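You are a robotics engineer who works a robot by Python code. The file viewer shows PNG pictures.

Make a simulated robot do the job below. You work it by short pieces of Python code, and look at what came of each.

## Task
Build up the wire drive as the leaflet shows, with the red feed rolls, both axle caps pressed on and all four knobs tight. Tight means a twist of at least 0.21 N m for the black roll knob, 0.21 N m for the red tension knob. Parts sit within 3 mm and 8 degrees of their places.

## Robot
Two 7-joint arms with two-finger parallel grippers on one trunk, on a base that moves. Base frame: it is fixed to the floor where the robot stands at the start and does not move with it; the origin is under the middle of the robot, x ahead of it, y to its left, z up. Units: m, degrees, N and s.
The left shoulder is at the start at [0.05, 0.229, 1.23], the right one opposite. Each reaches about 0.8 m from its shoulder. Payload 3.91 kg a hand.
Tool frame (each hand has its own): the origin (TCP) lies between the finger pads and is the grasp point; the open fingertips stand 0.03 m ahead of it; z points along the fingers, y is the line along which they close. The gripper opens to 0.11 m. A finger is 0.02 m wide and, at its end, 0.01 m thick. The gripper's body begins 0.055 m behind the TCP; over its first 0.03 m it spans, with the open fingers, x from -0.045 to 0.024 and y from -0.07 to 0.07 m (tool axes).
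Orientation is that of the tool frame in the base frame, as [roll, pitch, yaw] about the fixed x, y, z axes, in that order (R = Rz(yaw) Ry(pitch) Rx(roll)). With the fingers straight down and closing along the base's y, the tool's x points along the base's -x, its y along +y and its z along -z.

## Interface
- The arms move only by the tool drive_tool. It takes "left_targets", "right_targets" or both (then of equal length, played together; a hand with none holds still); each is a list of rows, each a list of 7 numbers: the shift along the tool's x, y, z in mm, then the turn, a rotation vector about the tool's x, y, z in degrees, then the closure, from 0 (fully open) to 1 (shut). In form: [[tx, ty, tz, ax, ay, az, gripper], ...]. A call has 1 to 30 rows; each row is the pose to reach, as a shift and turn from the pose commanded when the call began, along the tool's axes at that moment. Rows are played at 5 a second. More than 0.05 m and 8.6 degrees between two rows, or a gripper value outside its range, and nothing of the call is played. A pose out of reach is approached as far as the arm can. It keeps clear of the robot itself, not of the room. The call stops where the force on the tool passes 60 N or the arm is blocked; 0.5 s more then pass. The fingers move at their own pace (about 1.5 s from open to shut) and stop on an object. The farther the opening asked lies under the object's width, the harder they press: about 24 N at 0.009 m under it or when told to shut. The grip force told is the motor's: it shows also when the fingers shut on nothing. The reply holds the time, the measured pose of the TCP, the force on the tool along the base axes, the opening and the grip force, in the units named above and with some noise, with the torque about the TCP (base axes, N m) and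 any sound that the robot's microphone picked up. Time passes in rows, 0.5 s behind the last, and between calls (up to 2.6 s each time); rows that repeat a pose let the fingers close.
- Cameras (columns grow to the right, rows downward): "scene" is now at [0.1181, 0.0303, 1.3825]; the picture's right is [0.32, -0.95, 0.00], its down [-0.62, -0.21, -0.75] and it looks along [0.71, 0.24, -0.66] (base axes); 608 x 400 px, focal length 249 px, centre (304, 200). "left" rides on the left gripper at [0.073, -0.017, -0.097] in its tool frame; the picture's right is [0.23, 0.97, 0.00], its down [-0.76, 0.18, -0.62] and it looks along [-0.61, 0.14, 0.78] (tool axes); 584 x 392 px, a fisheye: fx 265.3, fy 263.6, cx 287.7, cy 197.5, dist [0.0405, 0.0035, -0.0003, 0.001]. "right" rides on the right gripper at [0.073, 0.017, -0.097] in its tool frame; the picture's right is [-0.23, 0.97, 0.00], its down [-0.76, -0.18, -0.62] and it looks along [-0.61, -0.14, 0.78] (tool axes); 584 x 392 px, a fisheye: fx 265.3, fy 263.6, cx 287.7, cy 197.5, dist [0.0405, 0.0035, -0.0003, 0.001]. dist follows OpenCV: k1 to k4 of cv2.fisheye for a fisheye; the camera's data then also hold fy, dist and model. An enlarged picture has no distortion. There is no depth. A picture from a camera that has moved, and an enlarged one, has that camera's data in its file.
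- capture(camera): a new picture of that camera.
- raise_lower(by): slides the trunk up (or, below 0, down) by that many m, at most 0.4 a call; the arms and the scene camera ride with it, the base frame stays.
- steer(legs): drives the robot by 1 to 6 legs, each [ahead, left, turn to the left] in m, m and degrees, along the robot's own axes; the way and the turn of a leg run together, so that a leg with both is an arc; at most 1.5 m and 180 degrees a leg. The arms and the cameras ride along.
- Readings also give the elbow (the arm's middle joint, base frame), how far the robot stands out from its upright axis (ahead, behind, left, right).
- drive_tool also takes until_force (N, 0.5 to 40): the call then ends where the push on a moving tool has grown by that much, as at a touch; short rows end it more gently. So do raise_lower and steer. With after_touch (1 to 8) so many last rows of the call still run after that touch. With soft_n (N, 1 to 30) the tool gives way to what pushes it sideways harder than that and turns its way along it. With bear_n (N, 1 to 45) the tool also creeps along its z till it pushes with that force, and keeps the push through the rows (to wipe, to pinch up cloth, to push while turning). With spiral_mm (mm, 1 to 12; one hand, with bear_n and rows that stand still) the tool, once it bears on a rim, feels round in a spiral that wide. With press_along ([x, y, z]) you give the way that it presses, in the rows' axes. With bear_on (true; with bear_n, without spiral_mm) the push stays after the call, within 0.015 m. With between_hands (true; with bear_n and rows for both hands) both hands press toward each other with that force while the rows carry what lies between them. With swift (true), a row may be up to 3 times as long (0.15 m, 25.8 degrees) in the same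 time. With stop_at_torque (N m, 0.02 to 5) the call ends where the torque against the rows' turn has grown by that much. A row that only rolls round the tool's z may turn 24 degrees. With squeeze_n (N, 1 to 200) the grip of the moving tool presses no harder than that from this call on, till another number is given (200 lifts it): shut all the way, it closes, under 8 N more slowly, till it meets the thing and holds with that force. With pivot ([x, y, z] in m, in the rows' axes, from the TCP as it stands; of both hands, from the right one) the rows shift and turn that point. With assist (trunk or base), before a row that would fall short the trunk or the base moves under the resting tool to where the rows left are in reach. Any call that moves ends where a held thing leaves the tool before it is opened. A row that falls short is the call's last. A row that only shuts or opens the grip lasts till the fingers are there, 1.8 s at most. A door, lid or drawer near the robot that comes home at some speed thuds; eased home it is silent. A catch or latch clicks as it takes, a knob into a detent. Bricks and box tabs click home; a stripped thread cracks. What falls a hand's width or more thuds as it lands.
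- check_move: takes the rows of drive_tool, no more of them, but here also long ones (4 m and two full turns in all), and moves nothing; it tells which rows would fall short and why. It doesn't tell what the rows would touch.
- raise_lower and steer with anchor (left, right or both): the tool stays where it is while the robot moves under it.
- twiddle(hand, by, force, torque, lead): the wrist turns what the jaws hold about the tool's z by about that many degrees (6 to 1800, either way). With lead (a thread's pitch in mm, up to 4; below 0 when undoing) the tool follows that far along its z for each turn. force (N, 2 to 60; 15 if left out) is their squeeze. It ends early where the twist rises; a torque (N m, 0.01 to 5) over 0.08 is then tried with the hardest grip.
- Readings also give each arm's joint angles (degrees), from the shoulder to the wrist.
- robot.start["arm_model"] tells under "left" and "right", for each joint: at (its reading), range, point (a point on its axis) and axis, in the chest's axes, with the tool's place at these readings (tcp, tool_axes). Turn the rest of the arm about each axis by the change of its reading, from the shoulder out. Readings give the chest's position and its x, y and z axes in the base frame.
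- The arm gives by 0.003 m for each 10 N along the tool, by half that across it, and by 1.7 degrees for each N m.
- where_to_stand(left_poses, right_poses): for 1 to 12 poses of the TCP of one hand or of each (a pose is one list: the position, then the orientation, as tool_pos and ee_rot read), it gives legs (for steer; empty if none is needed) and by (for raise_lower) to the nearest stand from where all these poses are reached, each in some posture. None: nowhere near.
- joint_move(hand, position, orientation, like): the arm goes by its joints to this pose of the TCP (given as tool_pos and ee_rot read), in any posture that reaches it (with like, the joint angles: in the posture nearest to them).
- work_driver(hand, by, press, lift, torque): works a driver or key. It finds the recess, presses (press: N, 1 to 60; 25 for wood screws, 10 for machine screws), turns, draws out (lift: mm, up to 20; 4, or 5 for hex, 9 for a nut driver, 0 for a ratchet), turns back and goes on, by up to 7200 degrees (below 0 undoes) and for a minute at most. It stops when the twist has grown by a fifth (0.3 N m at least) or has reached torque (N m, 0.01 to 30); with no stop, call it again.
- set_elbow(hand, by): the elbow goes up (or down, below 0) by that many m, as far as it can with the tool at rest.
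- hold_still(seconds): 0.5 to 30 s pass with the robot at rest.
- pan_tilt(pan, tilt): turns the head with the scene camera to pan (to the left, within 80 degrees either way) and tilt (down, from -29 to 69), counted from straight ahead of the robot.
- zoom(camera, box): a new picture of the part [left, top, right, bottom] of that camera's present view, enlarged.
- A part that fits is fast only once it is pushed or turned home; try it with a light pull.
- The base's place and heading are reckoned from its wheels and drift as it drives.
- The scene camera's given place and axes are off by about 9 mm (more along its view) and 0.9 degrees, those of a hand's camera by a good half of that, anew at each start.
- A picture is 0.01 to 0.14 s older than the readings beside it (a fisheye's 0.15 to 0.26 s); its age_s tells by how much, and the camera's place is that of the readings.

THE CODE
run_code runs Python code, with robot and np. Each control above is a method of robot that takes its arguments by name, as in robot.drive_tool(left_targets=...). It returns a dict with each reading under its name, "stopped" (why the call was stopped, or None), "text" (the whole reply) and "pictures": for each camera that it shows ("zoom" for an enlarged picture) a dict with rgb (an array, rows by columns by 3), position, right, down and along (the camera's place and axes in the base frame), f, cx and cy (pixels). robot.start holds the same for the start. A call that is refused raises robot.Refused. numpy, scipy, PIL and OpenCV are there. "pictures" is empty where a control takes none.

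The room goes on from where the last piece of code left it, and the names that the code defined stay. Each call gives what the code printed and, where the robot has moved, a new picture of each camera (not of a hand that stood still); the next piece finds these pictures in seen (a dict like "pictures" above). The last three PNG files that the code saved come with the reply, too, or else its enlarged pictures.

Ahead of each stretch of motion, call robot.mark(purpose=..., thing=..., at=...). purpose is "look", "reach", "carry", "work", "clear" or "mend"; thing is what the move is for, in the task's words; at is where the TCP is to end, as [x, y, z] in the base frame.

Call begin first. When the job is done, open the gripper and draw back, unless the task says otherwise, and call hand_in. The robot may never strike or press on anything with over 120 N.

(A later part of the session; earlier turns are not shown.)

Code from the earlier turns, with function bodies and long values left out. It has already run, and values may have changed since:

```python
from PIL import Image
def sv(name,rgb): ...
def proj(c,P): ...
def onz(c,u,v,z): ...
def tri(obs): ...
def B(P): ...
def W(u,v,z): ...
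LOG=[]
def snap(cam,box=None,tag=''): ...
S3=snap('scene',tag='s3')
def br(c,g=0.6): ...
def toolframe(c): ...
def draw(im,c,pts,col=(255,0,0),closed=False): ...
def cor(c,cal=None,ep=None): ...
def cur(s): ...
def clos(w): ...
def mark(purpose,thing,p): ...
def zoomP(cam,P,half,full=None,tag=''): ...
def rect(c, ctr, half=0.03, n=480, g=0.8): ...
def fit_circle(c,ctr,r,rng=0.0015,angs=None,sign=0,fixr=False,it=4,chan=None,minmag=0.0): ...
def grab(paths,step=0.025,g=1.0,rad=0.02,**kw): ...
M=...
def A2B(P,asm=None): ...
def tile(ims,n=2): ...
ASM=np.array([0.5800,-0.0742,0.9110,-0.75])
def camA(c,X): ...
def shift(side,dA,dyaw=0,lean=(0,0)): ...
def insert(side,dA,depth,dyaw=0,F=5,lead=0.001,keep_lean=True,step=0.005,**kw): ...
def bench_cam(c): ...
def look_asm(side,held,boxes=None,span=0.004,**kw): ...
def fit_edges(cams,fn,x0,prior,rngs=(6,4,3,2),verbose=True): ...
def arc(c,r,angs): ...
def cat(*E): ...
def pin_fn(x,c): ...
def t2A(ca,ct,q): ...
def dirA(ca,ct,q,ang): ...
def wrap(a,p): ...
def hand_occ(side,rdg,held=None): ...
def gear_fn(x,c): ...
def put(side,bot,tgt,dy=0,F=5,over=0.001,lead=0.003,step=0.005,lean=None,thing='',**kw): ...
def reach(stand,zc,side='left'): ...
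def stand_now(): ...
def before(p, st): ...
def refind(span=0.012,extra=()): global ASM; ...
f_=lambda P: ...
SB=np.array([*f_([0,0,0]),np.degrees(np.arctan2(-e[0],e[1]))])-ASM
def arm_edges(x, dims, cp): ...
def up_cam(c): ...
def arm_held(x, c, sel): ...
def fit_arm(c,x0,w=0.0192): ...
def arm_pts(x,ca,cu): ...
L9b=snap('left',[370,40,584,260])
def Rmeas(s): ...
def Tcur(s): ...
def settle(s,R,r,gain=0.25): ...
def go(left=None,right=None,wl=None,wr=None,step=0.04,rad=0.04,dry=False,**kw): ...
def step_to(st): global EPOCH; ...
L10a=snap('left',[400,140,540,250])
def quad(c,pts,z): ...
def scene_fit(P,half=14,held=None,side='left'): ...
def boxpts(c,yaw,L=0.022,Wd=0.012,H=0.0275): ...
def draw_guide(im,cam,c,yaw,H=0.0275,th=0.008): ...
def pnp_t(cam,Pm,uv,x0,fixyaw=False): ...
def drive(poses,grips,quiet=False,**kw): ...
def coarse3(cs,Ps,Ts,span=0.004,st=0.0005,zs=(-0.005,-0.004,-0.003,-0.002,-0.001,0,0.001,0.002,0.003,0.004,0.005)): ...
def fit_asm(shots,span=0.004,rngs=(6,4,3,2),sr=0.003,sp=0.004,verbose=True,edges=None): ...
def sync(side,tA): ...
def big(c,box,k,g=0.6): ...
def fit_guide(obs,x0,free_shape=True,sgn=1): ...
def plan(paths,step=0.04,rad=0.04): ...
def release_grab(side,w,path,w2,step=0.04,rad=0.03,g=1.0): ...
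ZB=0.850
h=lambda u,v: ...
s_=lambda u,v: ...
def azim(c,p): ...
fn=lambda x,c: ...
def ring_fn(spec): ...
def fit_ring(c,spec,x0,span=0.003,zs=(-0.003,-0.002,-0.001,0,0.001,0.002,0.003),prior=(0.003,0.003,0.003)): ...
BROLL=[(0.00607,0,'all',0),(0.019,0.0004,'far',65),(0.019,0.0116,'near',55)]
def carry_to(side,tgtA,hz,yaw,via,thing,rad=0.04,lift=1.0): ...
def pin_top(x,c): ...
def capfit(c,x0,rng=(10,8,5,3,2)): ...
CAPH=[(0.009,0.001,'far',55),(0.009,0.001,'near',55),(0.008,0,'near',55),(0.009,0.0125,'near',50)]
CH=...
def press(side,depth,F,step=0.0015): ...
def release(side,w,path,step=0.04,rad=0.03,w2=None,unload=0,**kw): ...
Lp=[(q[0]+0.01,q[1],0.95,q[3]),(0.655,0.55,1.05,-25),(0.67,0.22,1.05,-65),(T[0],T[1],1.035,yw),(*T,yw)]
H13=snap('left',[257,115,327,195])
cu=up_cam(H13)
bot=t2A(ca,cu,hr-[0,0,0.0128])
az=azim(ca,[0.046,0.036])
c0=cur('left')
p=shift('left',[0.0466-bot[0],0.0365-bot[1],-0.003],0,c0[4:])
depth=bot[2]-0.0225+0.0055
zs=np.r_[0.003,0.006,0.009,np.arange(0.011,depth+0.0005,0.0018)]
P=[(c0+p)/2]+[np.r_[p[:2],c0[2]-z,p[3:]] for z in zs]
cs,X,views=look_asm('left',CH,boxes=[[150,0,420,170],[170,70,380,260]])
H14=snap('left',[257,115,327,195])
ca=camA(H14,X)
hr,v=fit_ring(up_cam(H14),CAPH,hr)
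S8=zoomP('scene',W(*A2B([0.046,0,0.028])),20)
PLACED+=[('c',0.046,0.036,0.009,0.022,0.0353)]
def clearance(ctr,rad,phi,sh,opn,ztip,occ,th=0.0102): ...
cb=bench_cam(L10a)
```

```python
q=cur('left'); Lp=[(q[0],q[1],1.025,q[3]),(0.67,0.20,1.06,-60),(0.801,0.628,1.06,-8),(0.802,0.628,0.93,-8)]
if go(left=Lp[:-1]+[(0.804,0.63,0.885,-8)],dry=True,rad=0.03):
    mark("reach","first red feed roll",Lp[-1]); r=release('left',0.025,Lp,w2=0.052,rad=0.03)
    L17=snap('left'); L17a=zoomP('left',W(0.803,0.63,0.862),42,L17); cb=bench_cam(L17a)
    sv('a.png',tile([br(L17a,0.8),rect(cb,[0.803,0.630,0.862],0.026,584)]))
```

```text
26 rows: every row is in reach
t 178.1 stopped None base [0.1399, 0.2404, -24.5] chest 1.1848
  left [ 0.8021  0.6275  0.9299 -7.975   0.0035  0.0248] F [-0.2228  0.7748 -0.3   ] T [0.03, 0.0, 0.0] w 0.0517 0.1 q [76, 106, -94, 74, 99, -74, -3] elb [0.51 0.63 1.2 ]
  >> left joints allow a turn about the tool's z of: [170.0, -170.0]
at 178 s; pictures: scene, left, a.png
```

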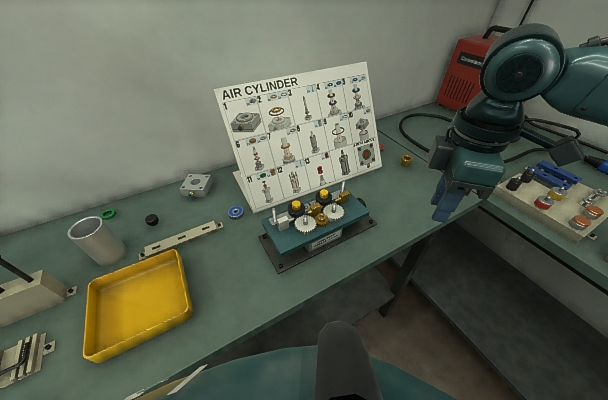

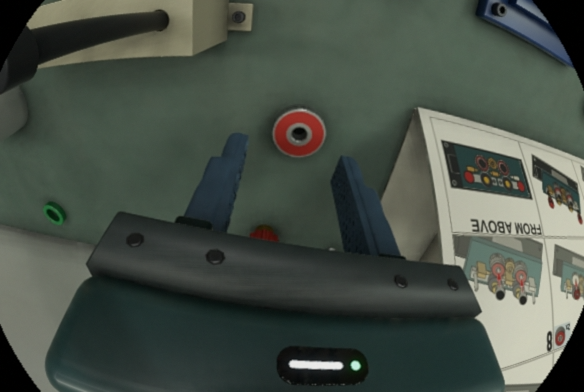

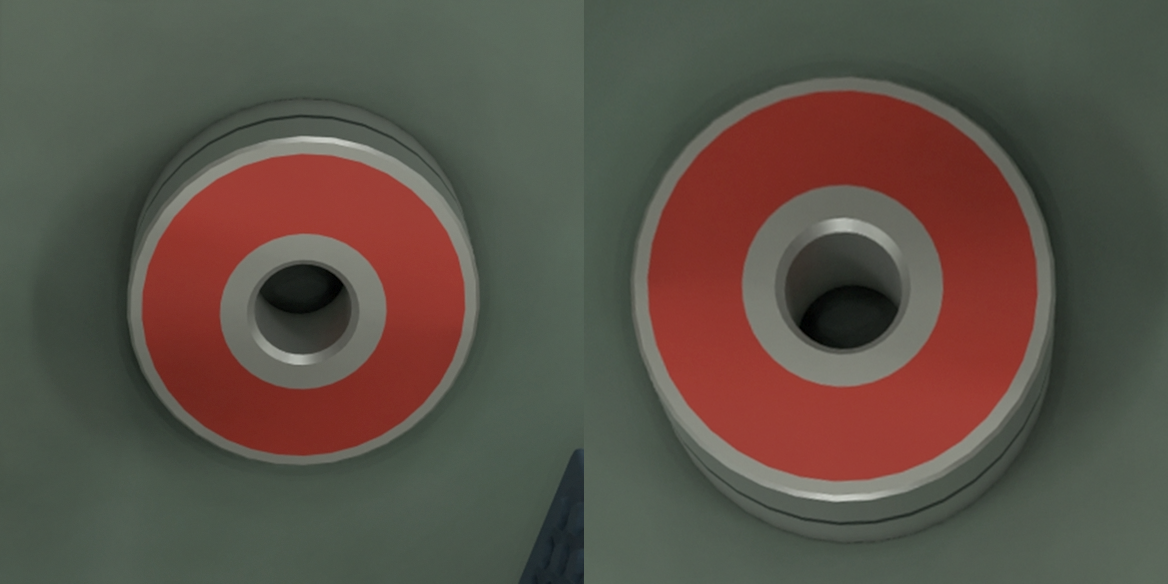

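```python
x0,v=fit_ring(cb,BROLL,[0.8035,0.631,0.862])
ro=fit_circle(cb,x0,0.0174,rng=0.0006,sign=1,chan=[-.5,.6,.6]); ri=fit_circle(cb,x0,0.009,rng=0.0006,sign=-1,chan=[-.5,.6,.6]); print(ro,ri)
k=(0.862-cb['position'][2])/(x0[2]-cb['position'][2]); print('scale if the top is at 0.862',k)
RROLL=[(ro[1],0,'all',0),(ri[1],0,'all',0)]; RROLLH=[(ro[1],0,'far',60),(ro[1],0,'near',60),(ri[1],0,'all',0)]
xr_,v=fit_ring(cb,RROLL,x0); zt_=(xr_[2]+0.862)/2; xr_=cb['position']+(xr_-cb['position'])*(zt_-cb['position'][2])/(xr_[2]-cb['position'][2]); print(xr_)
Lp=[(xr_[0],xr_[1],zt_+0.0247,-8)]
mark("reach","first red feed roll",Lp[-1]); r=grab({'left':Lp})
H12=snap('left',[240,105,344,209]); hr,v=fit_ring(up_cam(H12),RROLLH,[0,0,-0.0247]); sv('b.png',v)
q=cur('left'); T=A2B([0.006+hr[0],0.036,M['hg']+0.005+0.012-hr[2]]); yw=ASM[3]
Lp=[(q[0],q[1],1.06,q[3]),(0.66,0.25,1.06,-5),(T[0],T[1],1.04,yw),(*T,yw)]
go(left=Lp+[(T[0],T[1],0.96,yw)],dry=True,rad=0.03)
```

```text
fit [0.8041 0.6331 0.8606] sd [0.     0.     0.0001] median px 0.25
(array([0.8042, 0.6331, 0.8606]), np.float64(0.01750565910758083), 0.017529820322635475) (array([0.8042, 0.6331, 0.8606]), np.float64(0.009029363821051396), 0.01073171970010587)
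scale if the top is at 0.862 0.9917227996981247
fit [0.8042 0.6331 0.8605] sd [0.     0.     0.0001] median px 0.12
[0.8039 0.633  0.8613]
t 180.0 stopped None base [0.14, 0.2404, -24.5] chest 1.1848
  left [ 0.8044  0.6331  0.8855 -8.05    0.0247 -0.0035] F [0.1208 0.0735 0.6   ] T [0.02, -0.01, -0.01] w 0.0377 23.6 q [74, 103, -102, 70, 104, -66, -6] elb [0.53 0.62 1.2 ]
  >> left joints allow a turn about the tool's z of: [160.0, -180.0]
fit [ 0.0016  0.0002 -0.0238] sd [0.     0.     0.0001] median px 0.1
27 rows: every row is in reach
at 180 s; pictures: scene, left, b.png
```

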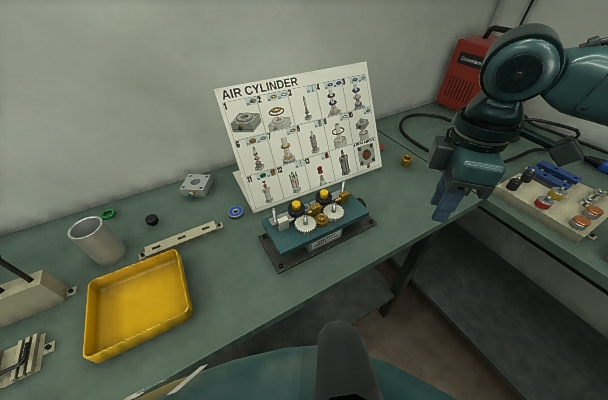

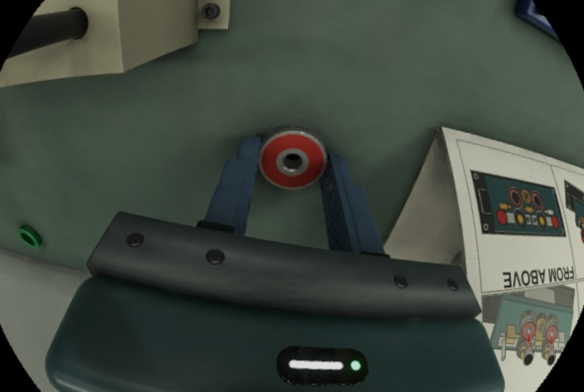

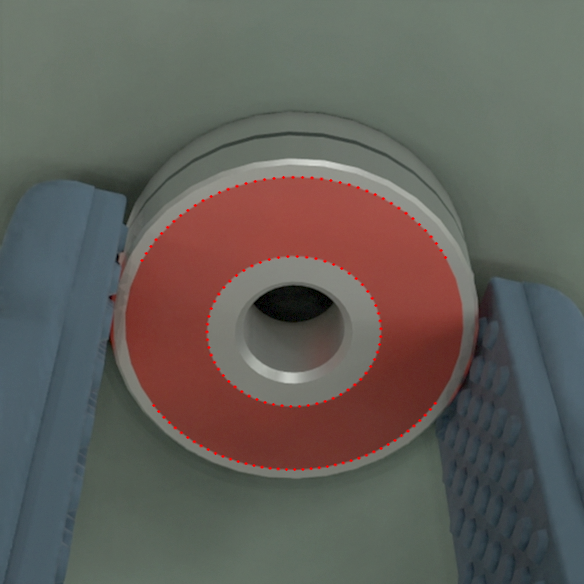

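```python
mark("carry","first red feed roll",Lp[-1]); r=go(left=Lp,rad=0.03)
RH=(0.019,-0.036,-0.023)
cs,X,views=look_asm('left',RH,boxes=[[60,30,300,250],[270,50,480,260],[170,70,380,260]]); H13=snap('left',[240,105,344,209]); hr,v=fit_ring(up_cam(H13),RROLLH,hr)
ca=camA(H13,X); cu=up_cam(H13); bot=t2A(ca,cu,hr-[0,0,0.012]); print('bottom',bot); sv('a.png',tile(views+[v]))
```

```text
t 185.6 stopped None base [0.1399, 0.2404, -24.5] chest 1.1861
  left [ 0.588  -0.0379  0.9866 -0.9149 -0.025   0.0004] F [ 0.4548  1.0213 -0.7   ] T [0.02, -0.04, -0.04] w 0.037 24.3 q [83, 22, -82, 94, 84, -95, 108] elb [0.67 0.25 1.15]
  >> left joints allow a turn about the tool's z of: [280.0, -60.0]
plate fit left [ 0.85 -0.82 -0.19] [ 0.05 -0.02  0.03] sd [0.22 0.15 0.13] good 232 of 248
fit [ 0.0016  0.0001 -0.0238] sd [0.     0.     0.0001] median px 0.09
bottom [0.0069 0.0351 0.0387]
at 186 s; pictures: scene, left, a.png
```

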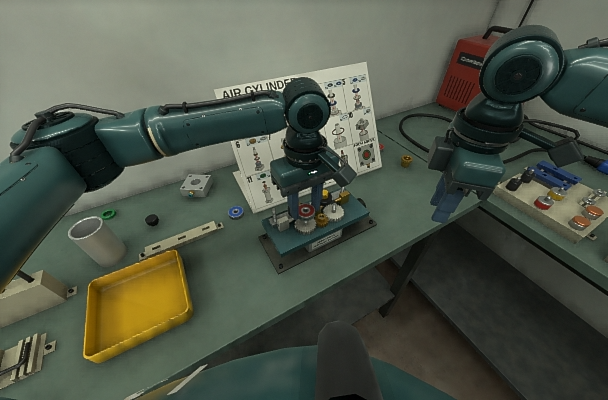

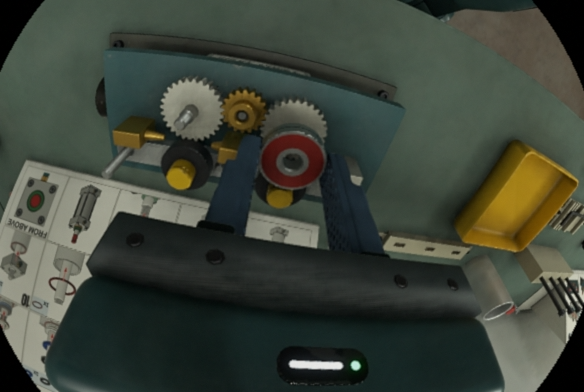

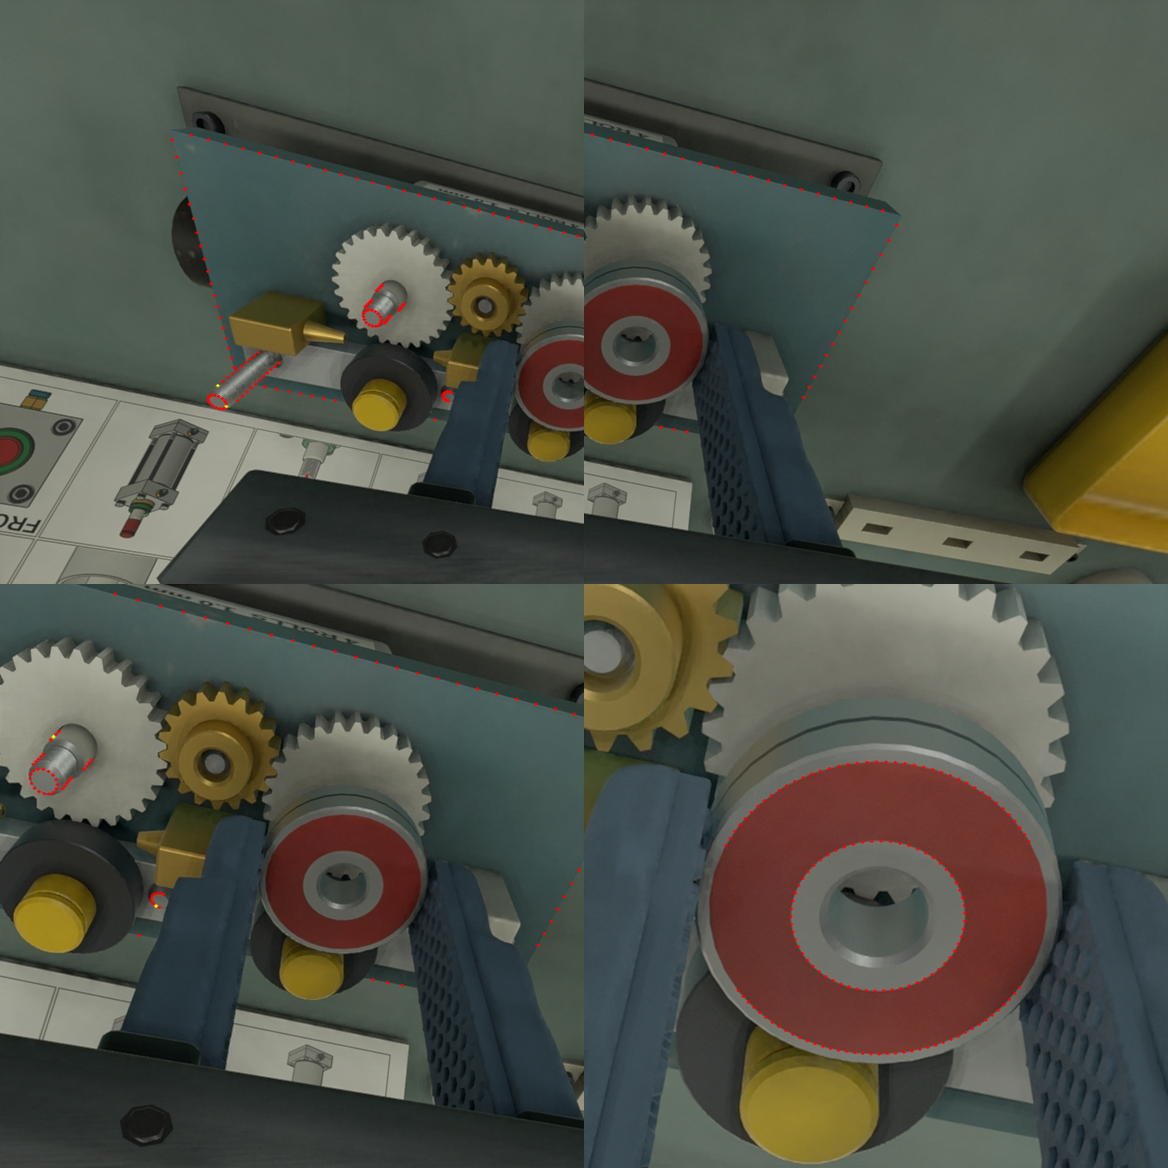

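```python
sync('left',t2A(ca,cu,[0,0,0]))
r=put('left',bot,(0.006,0.036,0.0146),0,thing='first red feed roll',over=0,F=4,step=0.004)
cs,X,views=look_asm('left',RH,boxes=[[60,30,300,250],[270,50,480,260],[170,70,380,260]]); H14=snap('left',[225,95,355,225]); ca=camA(H14,X); print('bottom',t2A(ca,up_cam(H14),hr-[0,0,0.012])); sv('a.png',br(H14,0.7))
```

```text
t 187.8 stopped stopped in row 8 (left hand): the force on the tool changed by as much as was asked; the commanded pose now lies on the row's line, as far along as the tool got base [0.1399, 0.2404, -24.5] chest 1.1861
  left [ 0.5876 -0.0371  0.9677 -0.9149 -0.025   0.0004] F [ 2.4526 -0.4949  0.1   ] T [-0.04, -0.07, 0.0] w 0.037 23.8 q [81, 23, -84, 95, 82, -94, 108] elb [0.67 0.25 1.14]
  >> left joints allow a turn about the tool's z of: [280.0, -60.0]
  >> stopped in row 8 (left hand): the force on the tool changed by as much as was asked; the commanded pose now lies on the row's line, as far along as the tool got
  down 18.8 mm; the seat is at 24.1
plate fit left [ 0.03 -0.29 -0.4 ] [0.11 0.01 0.07] sd [0.16 0.11 0.1 ] good 256 of 275
bottom [0.0057 0.0365 0.0195]
at 188 s; pictures: scene, left, a.png
```

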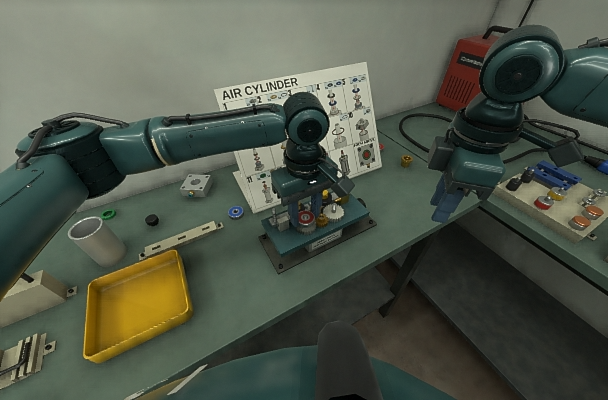

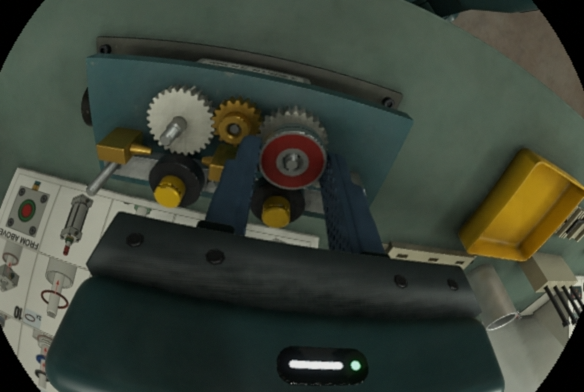

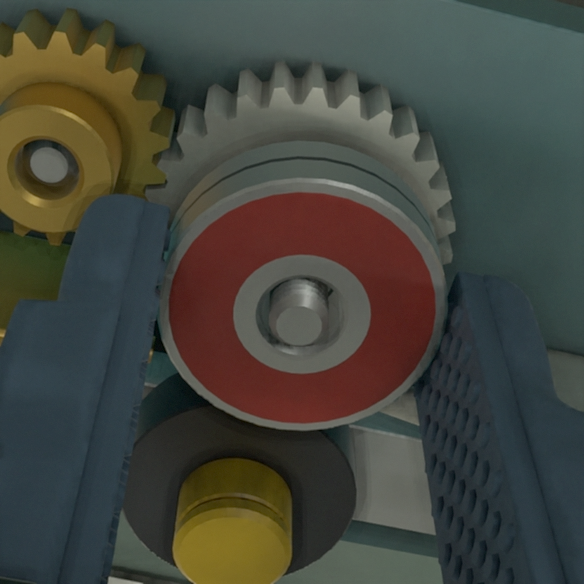

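```python
mark("carry","first red feed roll",cur('left')-[0,0,0.005,0,0,0])
r=insert('left',(0.0005,-0.0002),0.0049,F=7,lead=0.0005,step=0.0015)
cs,X,views=look_asm('left',RH,boxes=[[60,30,300,250],[270,50,480,260],[170,70,380,260]]); H14=snap('left',[225,95,355,225]); ca=camA(H14,X); print('bottom',t2A(ca,up_cam(H14),hr-[0,0,0.012])); sv('a.png',br(H14,0.7))
```

```text
t 188.9 stopped None base [0.1399, 0.2404, -24.5] chest 1.186
  left [ 0.5876 -0.0375  0.9624 -0.9362 -0.0437  0.0007] F [ 0.173  -0.5568 -0.9   ] T [0.0, -0.02, 0.0] w 0.037 24.2 q [80, 23, -84, 94, 81, -93, 108] elb [0.67 0.25 1.14]
  >> left joints allow a turn about the tool's z of: [280.0, -60.0]
  went down 5.3 mm of 4.9
plate fit left [-0.17  0.12  1.74] [-0.02 -0.1   0.04] sd [0.17 0.1  0.11] good 255 of 282
bottom [0.0057 0.0363 0.0165]
at 189 s; pictures: scene, left, a.png
```

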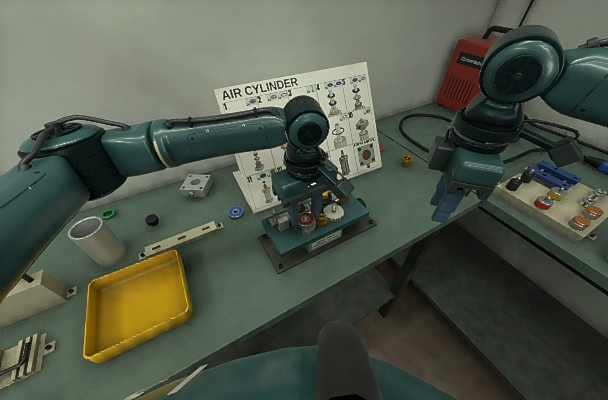

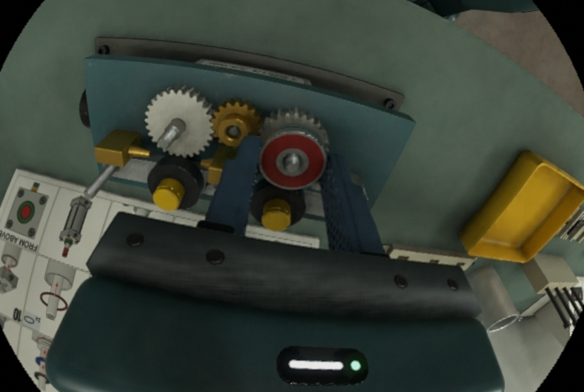

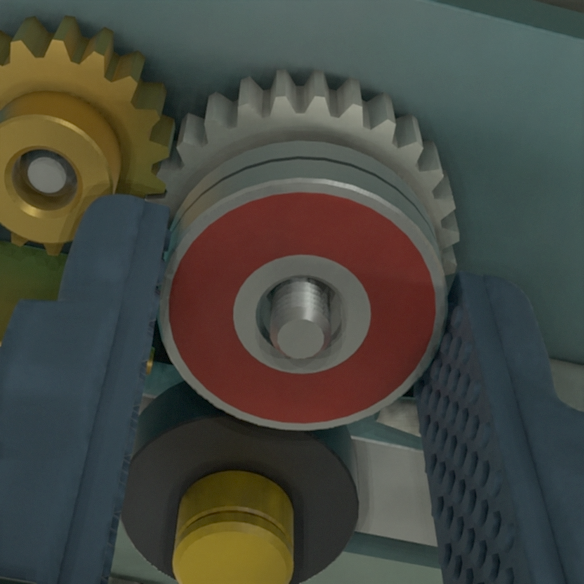

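```python
STR=(0.195,-0.11,0); STG=(0.198,0.27,-52)
q=cur('left'); park=before((0.80,0.26,1.06,-30),STG); pre=before((0.70,-0.46,1.06,85),STR); print(park,pre)
Lp=[(q[0],q[1],1.03,q[3]),(0.66,0.12,1.06,-8),park]
if go(left=Lp,right=[pre],dry=True):
    PP=plan({'left':Lp,'right':[pre]},0.04,0.03); P={s:np.vstack([cur(s),cur(s),PP[s]]) for s in PP}
    mark("reach","second red feed roll",(0.70,-0.46,1.06))
    r=drive(P,{'left':clos(0.044),'right':clos(0.052)})
    S9=zoomP('scene',W(*A2B([0.02,0.0,0.015])),26); sv('a.png',br(S9,0.8))
    r=step_to(STR)
```

```text
[  0.7799   0.3343   1.06   -16.2      0.       0.    ] [ 0.3733 -0.3869  1.06   46.8     0.      0.    ]
15 rows: every row is in reach
t 193.2 stopped None base [0.14, 0.2404, -24.5] chest 1.1861
  left [  0.7795   0.3346   1.06   -16.2      0.031    0.017 ] F [ 0.2678 -0.1682  0.3   ] T [0.03, 0.0, 0.0] w 0.0441 0.1 q [79, 86, -66, 104, 92, -102, 40] elb [0.6  0.57 1.18]
  right [ 0.3729 -0.3867  1.0598 46.775  -0.0353 -0.0011] F [-0.2465  0.6777 -0.5   ] T [0.01, -0.01, 0.0] w 0.0522 0.0 q [93, 57, -82, 85, 91, -100, -56] elb [ 0.09 -0.32  1.2 ]
  >> left joints allow a turn about the tool's z of: [210.0, -130.0]
  >> right joints allow a turn about the tool's z of: [230.0, -110.0]
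t 196.5 stopped None base [0.2227, -0.053, 14.0] chest 1.185
  left [ 0.5742  0.3612  1.0592 22.3001  0.047   0.0666] F [ 0.5095 -0.0213 -0.4   ] T [0.03, 0.01, -0.03] w 0.0441 0.1 q [79, 86, -66, 104, 92, -102, 40] elb [0.29 0.43 1.19]
  right [ 0.706  -0.4557  1.0595 85.2561 -0.0742 -0.0628] F [ 0.3838  0.7299 -0.1   ] T [-0.02, -0.04, 0.02] w 0.0522 0.0 q [93, 57, -82, 85, 91, -100, -56] elb [ 0.44 -0.58  1.2 ]
stand [ 0.2038 -0.1042  0.3   ]
at 196 s; pictures: scene, right, left, a.png
```

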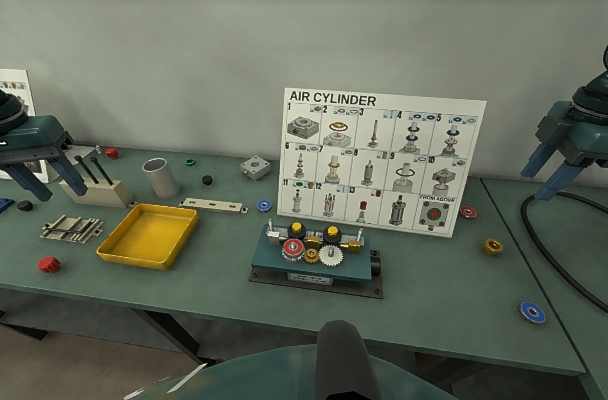

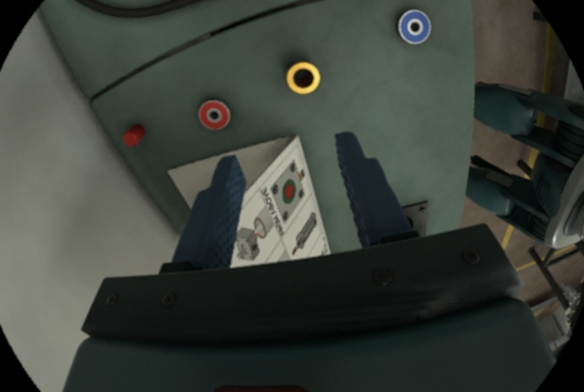

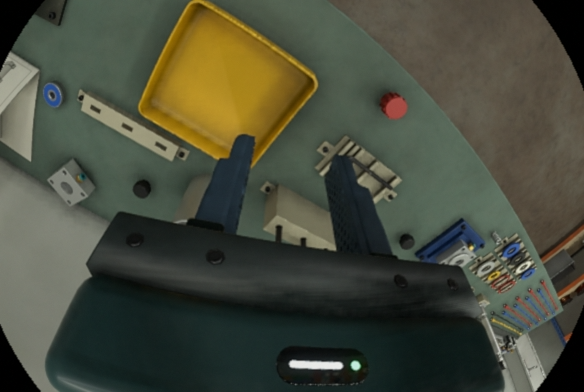

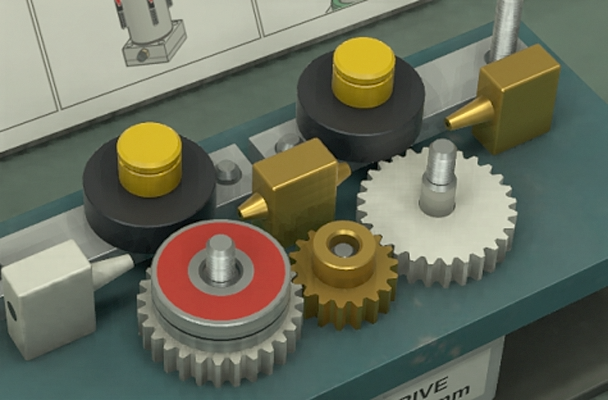

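```python
PLACED+=[('c',0.006,0.036,0.019,0.010,0.022)]
new,v=refind(); ASM[:2]=(new-SB)[:2]; ASM[3]=(new-SB)[3]; print(ASM)
R10=snap('right'); R10a=zoomP('right',W(0.795,-0.453,0.862),26,R10); cb=bench_cam(R10a)
xr_,v2=fit_ring(cb,RROLL,onz(bench_cam(R10),214.5,115,0.862),span=0.004)
cb=bench_cam(R10); print('leaflet corner',onz(cb,298,136,ZB),'base corner',onz(cb,167,170,ZB),'bush',onz(cb,303,78,0.876),'red cap',onz(cb,131,139,0.87))
S10=snap('scene'); print('top right',tri([(bench_cam(S10),486,100.5),(bench_cam(S3),394.5,63)]))
sv('a.png',tile([v,v2]))
```

```text
plate fit scene [-2.42 -1.59  0.29] [ 0.21 -0.24 -0.43] sd [0.62 0.71 0.52] good 236 of 268
drive [ 0.5803 -0.0716  0.9105 -0.4546] was [ 0.5798 -0.0737  0.912  -0.8865]
[ 0.5808 -0.0716  0.912  -0.3294]
fit [ 0.7999 -0.4475  0.8606] sd [0.0001 0.0001 0.0002] median px 0.13
leaflet corner [ 0.7151 -0.384   0.85  ] base corner [ 0.9077 -0.3958  0.85  ] bush [ 0.6876 -0.4598  0.876 ] red cap [ 0.9159 -0.4643  0.87  ]
top right (array([ 0.8258, -0.3707,  1.1268]), [0.002702104502365162, 0.0027021045023652404])
at 196 s; pictures: a.png
```

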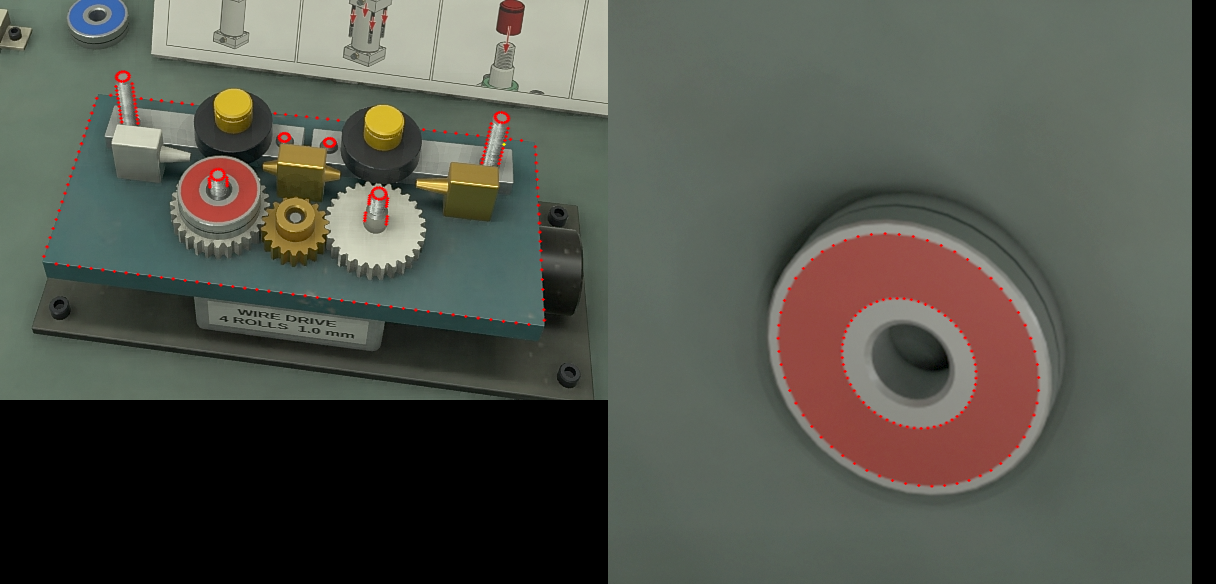

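```python
fulls=[c for c in LOG if c['cam']=='scene' and c.get('box','x') is None and c['rd'] is not None]
ims=[]
def wrist_overlay(c,side,hw=0.045,rr=0.045):
    q=c['rd'][side+'_joint angles']; t,R=toolframe(dict(c,cam=side)); wc=t-0.19*R[:,2]; el=c['rd'][side+'_elbow']; ax=np.cross(R[:,2],wc-el); ax/=np.linalg.norm(ax); e2=np.cross(ax,R[:,2])
    cc=cor(c); p=proj(cc,wc); h=45; k=6; x0,y0=int(p[0]-h),int(p[1]-h*0.7)
    im=np.array(Image.fromarray(br(c,0.7)).crop((x0,y0,x0+2*h,y0+2*h)).resize((2*h*k,2*h*k),Image.BICUBIC)); c2=dict(cc,f=cc['f']*k,cx=(cc['cx']-x0+0.5)*k-0.5,cy=(cc['cy']-y0+0.5)*k-0.5)
    a=np.linspace(0,2*np.pi,40)
    for sg in (-1,1): draw(im,c2,[wc+sg*hw*ax+rr*(np.cos(x)*e2+np.sin(x)*R[:,2]) for x in a])
    draw(im,c2,[t-0.125*R[:,2]+0.045*(np.cos(x)*R[:,0]+np.sin(x)*R[:,1]) for x in a],(255,255,0)); return im
c1=[c for c in fulls if abs(B(c['rd']['left_tool_pos'])[1]-0.283)<0.01][0]; c2=[c for c in fulls if abs(B(c['rd']['left_tool_pos'])[1]-0.2057)<0.01][0]
sv('a.png',tile([wrist_overlay(c1,'left'),wrist_overlay(c2,'left'),wrist_overlay(S3,'right'),wrist_overlay(fulls[-3],'right')]))
```

```text
at 196 s; pictures: a.png
```

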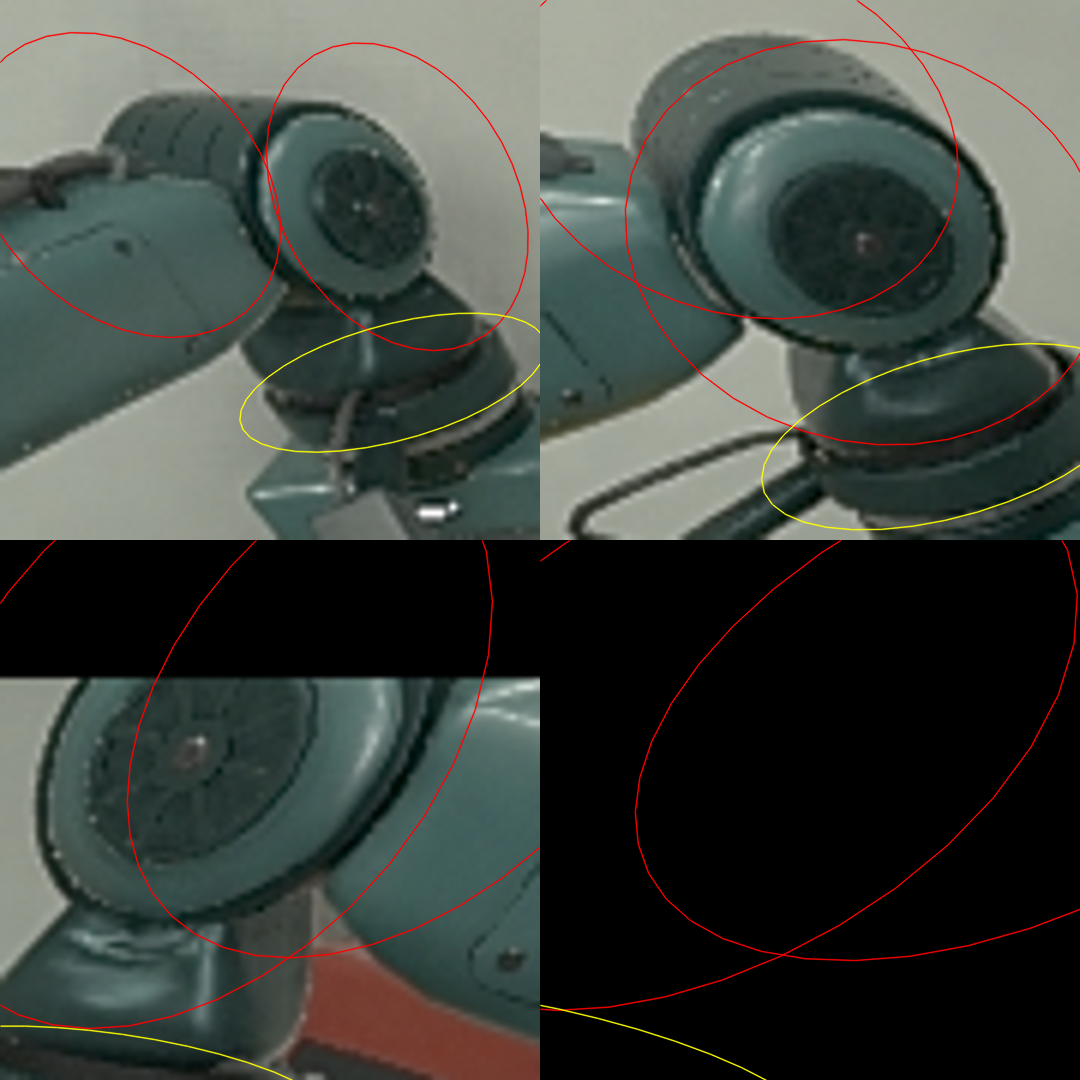

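```python
Rp=[(0.80,-0.451,1.02,90),(0.80,-0.449,0.925,90)]
if go(right=Rp[:-1]+[(0.80,-0.448,0.886,90)],dry=True):
    mark("reach","second red feed roll",Rp[-1]); r=go(right=Rp,rad=0.04)
    R11=snap('right'); R11a=zoomP('right',W(0.80,-0.4475,0.862),46,R11); cb=bench_cam(R11a)
    xr_,v=fit_ring(cb,RROLL,[0.80,-0.4475,0.862],span=0.004); sv('a.png',v)
```

```text
9 rows: every row is in reach
t 198.2 stopped None base [0.2228, -0.0532, 14.1] chest 1.1887
  right [ 0.8003 -0.4495  0.9255 89.9999 -0.025  -0.1   ] F [-0.6018 -0.7797 -1.1   ] T [0.01, -0.01, -0.01] w 0.0522 0.0 q [80, 37, -84, 52, 84, -85, -75] elb [ 0.5  -0.5   1.15]
  >> right joints allow a turn about the tool's z of: [250.0, -90.0]
fit [ 0.7994 -0.4467  0.8599] sd [0.     0.     0.0001] median px 0.14
at 198 s; pictures: scene, right, a.png
```

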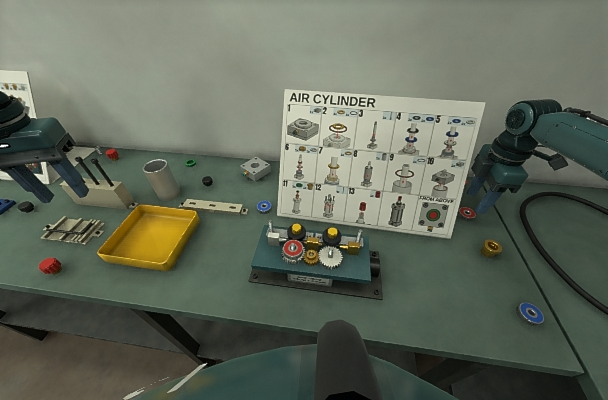

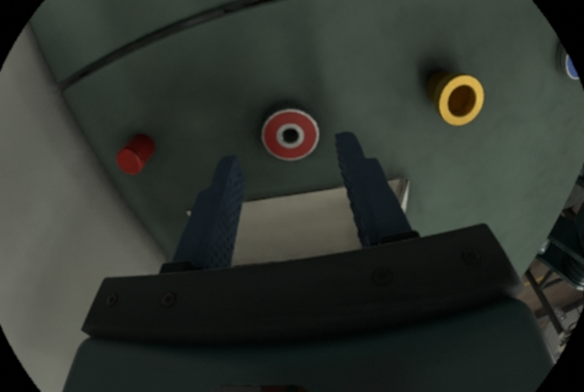

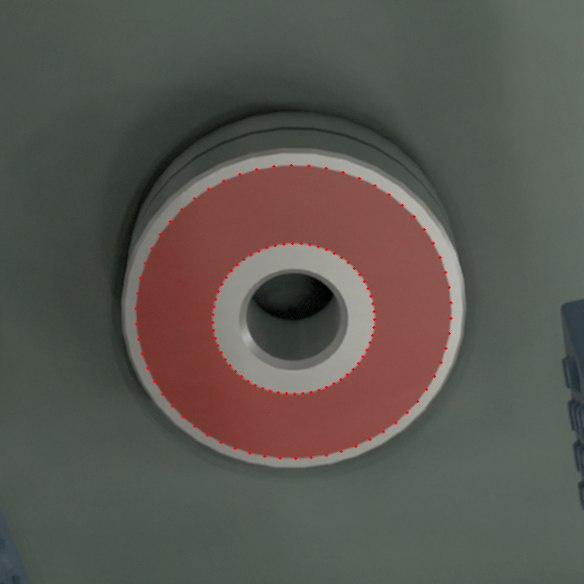

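```python
Rp=[(xr_[0],xr_[1]-0.0003,xr_[2]+0.0250,90)]
mark("reach","second red feed roll",Rp[-1]); r=grab({'right':Rp})
H12=snap('right',[234,105,338,209]); hr,v=fit_ring(up_cam(H12),RROLLH,[0,0,-0.0247]); sv('b.png',v)
q=cur('right'); T=A2B([0.006+hr[0],-0.036,M['hg']+0.005+0.012-hr[2]]); yw=ASM[3]
Rp=[(q[0],q[1]-0.004,0.985,q[3]),(0.62,-0.45,1.02,80),(T[0],T[1]-0.01,1.035,yw),(*T,yw)]
if 0.033<r['right_grip_width']<0.04 and hr[2]>-0.027 and go(right=Rp+[(T[0],T[1],0.96,yw)],dry=True,rad=0.04):
    mark("carry","second red feed roll",Rp[-1]); r=go(right=Rp,rad=0.04)
    RB_=[[90,50,310,260],[280,30,520,250],[200,70,400,260]]
    cs,X,views=look_asm('right',RH,boxes=RB_); H13=snap('right',[234,105,338,209]); hr,v=fit_ring(up_cam(H13),RROLLH,hr)
    ca=camA(H13,X); cu=up_cam(H13); bot=t2A(ca,cu,hr-[0,0,0.012]); print('bottom',bot); sv('a.png',tile(views+[v]))
```

```text
t 200.2 stopped None base [0.2228, -0.0532, 14.1] chest 1.1887
  right [ 0.7994 -0.4471  0.8851 89.9501 -0.0749  0.0502] F [ 0.507  0.391 -0.7  ] T [-0.01, 0.03, 0.01] w 0.0375 23.9 q [76, 36, -84, 49, 83, -81, -77] elb [ 0.51 -0.5   1.13]
  >> right joints allow a turn about the tool's z of: [250.0, -90.0]
fit [-0.0004 -0.     -0.0236] sd [0.     0.     0.0001] median px 0.22
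22 rows: every row is in reach
t 204.6 stopped None base [0.2228, -0.0532, 14.1] chest 1.1847
  right [ 0.586  -0.1076  0.9861 -0.247   0.025  -0.0001] F [-0.3649  0.1919 -1.1   ] T [-0.05, 0.0, -0.02] w 0.0375 23.9 q [82, 17, -84, 105, 84, -96, 87] elb [ 0.55 -0.4   1.15]
  >> right joints allow a turn about the tool's z of: [80.0, -260.0]
plate fit right [-0.04  1.75  0.39] [ 0.04 -0.34 -0.13] sd [0.22 0.15 0.13] good 179 of 187
fit [-0.0005 -0.     -0.0237] sd [0.     0.     0.0001] median px 0.22
bottom [ 0.0066 -0.0343  0.0392]
at 205 s; pictures: scene, right, b.png, a.png
```

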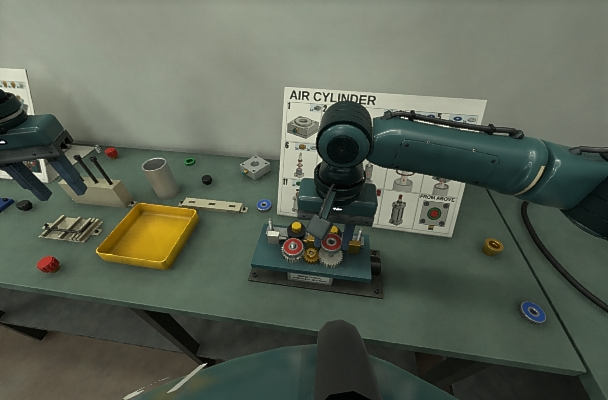

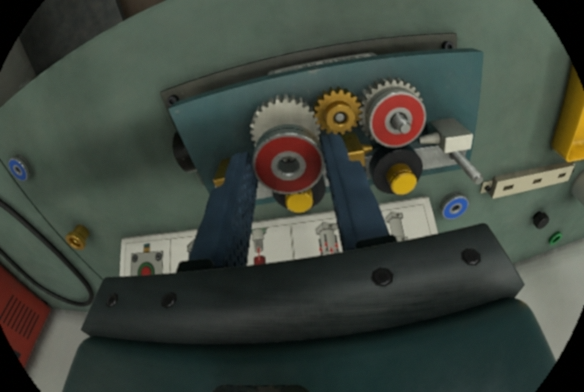

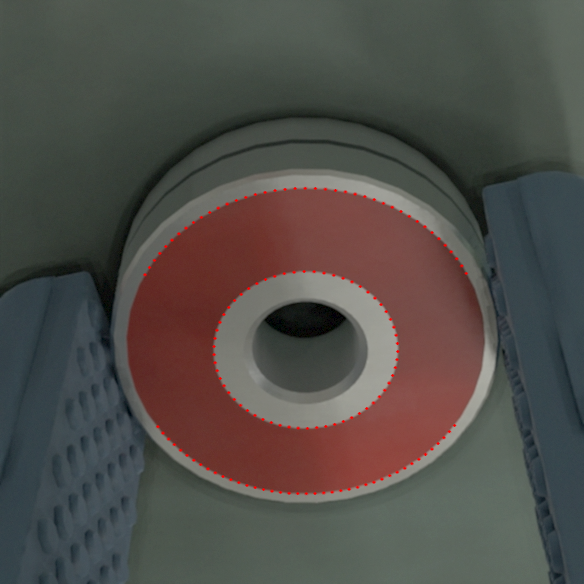

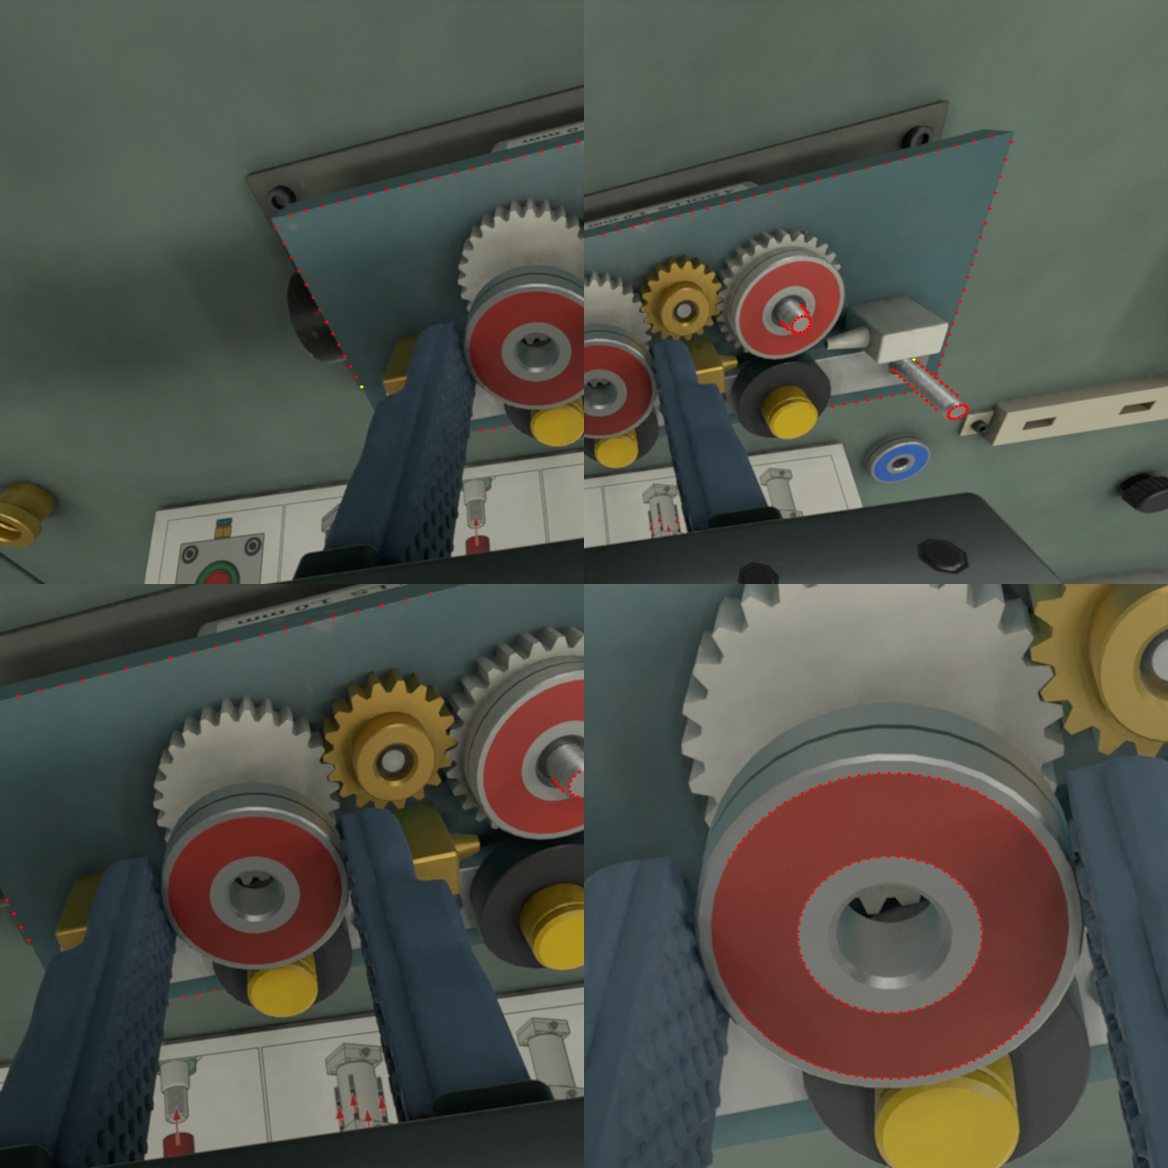

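```python
sync('right',t2A(ca,cu,[0,0,0]))
r=put('right',bot,(0.0061,-0.036,0.0149),0,thing='second red feed roll',over=0,F=7,step=0.0035)
cs,X,views=look_asm('right',RH,boxes=RB_); H14=snap('right',[220,95,350,225]); ca=camA(H14,X); print('bottom',t2A(ca,up_cam(H14),hr-[0,0,0.012])); sv('a.png',br(H14,0.7))
```

```text
t 206.8 stopped None base [0.2228, -0.0532, 14.1] chest 1.1896
  right [ 0.586  -0.1077  0.9619 -0.3103  0.0439  0.0248] F [-0.3746  1.8411 -0.4   ] T [0.08, 0.03, 0.02] w 0.0375 24.1 q [84, 18, -90, 105, 84, -89, 88] elb [ 0.55 -0.41  1.16]
  >> right joints allow a turn about the tool's z of: [80.0, -260.0]
  down 25.0 mm; the seat is at 24.3
plate fit right [-0.01 -0.23 -0.21] [-0.09 -0.18 -0.  ] sd [0.16 0.1  0.11] good 218 of 234
bottom [ 0.0064 -0.0364  0.0143]
at 207 s; pictures: scene, right, a.png
```

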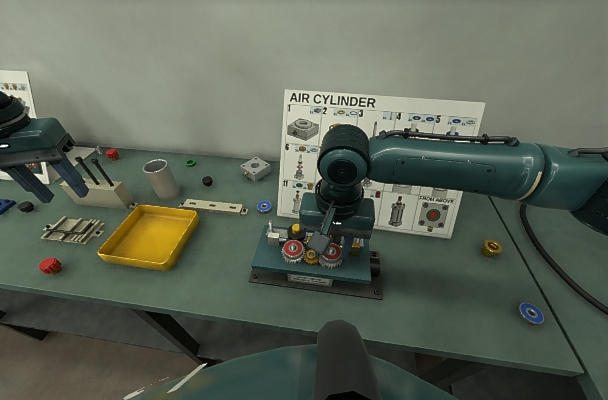

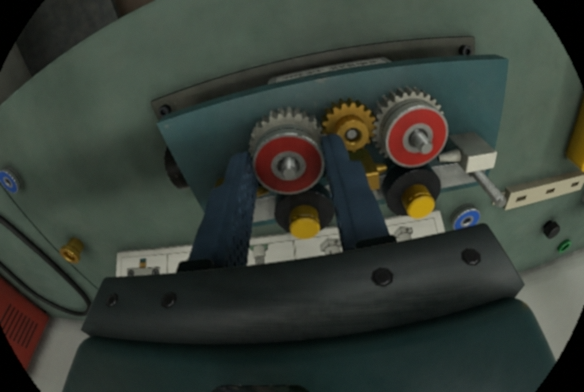

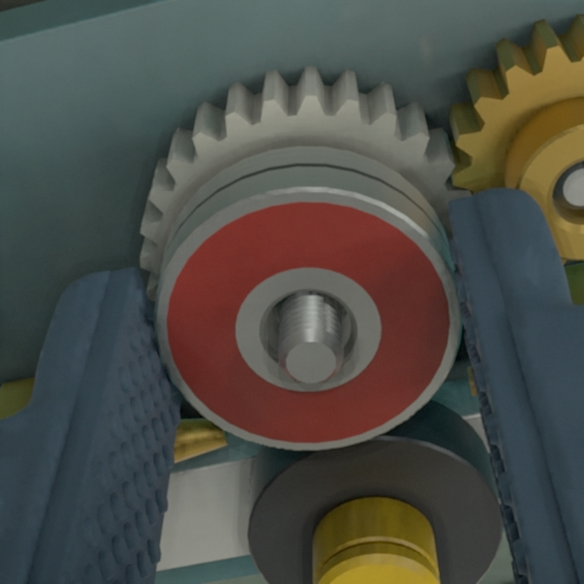

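```python
q=cur('right'); Rp=[(q[0],q[1],1.03,q[3]),(0.60,-0.32,1.06,50)]
mark("clear","second red feed roll",Rp[-1]); P=np.vstack([q,q,plan({'right':Rp},0.04,0.03)['right']]); r=drive({'right':P},{'right':clos(0.044)})
PLACED+=[('c',0.006,-0.036,0.019,0.010,0.022)]
S9=zoomP('scene',W(*A2B([0.02,0.0,0.015])),28)
mark("reach","first black roll knob",(0.80,0.26,1.06)); r=step_to(STG)
new,v=refind(); ASM[:2]=(new-SB)[:2]; ASM[3]=(new-SB)[3]; print(ASM)
sv('a.png',tile([br(S9,0.8),v]))
```

```text
t 210.3 stopped None base [0.2228, -0.0532, 14.1] chest 1.1896
  right [ 0.5995 -0.3202  1.0598 49.95    0.003  -0.0352] F [-0.7985 -0.32   -0.9   ] T [-0.04, 0.01, 0.04] w 0.0436 0.1 q [89, 54, -77, 117, 95, -101, 13] elb [ 0.45 -0.57  1.19]
  >> right joints allow a turn about the tool's z of: [160.0, -180.0]
t 213.8 stopped None base [0.1151, 0.3102, -38.6] chest 1.189
  left [  0.7814   0.2587   1.0595 -30.4249   0.0953   0.0111] F [1.4525 0.4693 0.    ] T [0.0, 0.0, 0.01] w 0.0441 0.1 q [78, 86, -67, 104, 92, -102, 40] elb [0.66 0.53 1.19]
  right [ 0.2562 -0.1726  1.0591 -2.7875 -0.0459 -0.0415] F [ 1.1161 -0.0662 -0.9   ] T [-0.02, -0.01, 0.02] w 0.0436 0.1 q [88, 54, -77, 117, 95, -101, 13] elb [-0.04 -0.2   1.19]
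stand [  0.1853   0.2741 -52.3   ]
plate fit scene [-22.08  -7.94 -14.29] [ 0.44 -3.49  1.45] sd [0.91 1.38 1.29] good 158 of 238
drive [ 0.5712 -0.0749  0.9087 -1.7692] was [ 0.5808 -0.0716  0.912  -0.3294]
[ 0.5717 -0.0749  0.912  -1.644 ]
at 214 s; pictures: scene, right, left, a.png
```

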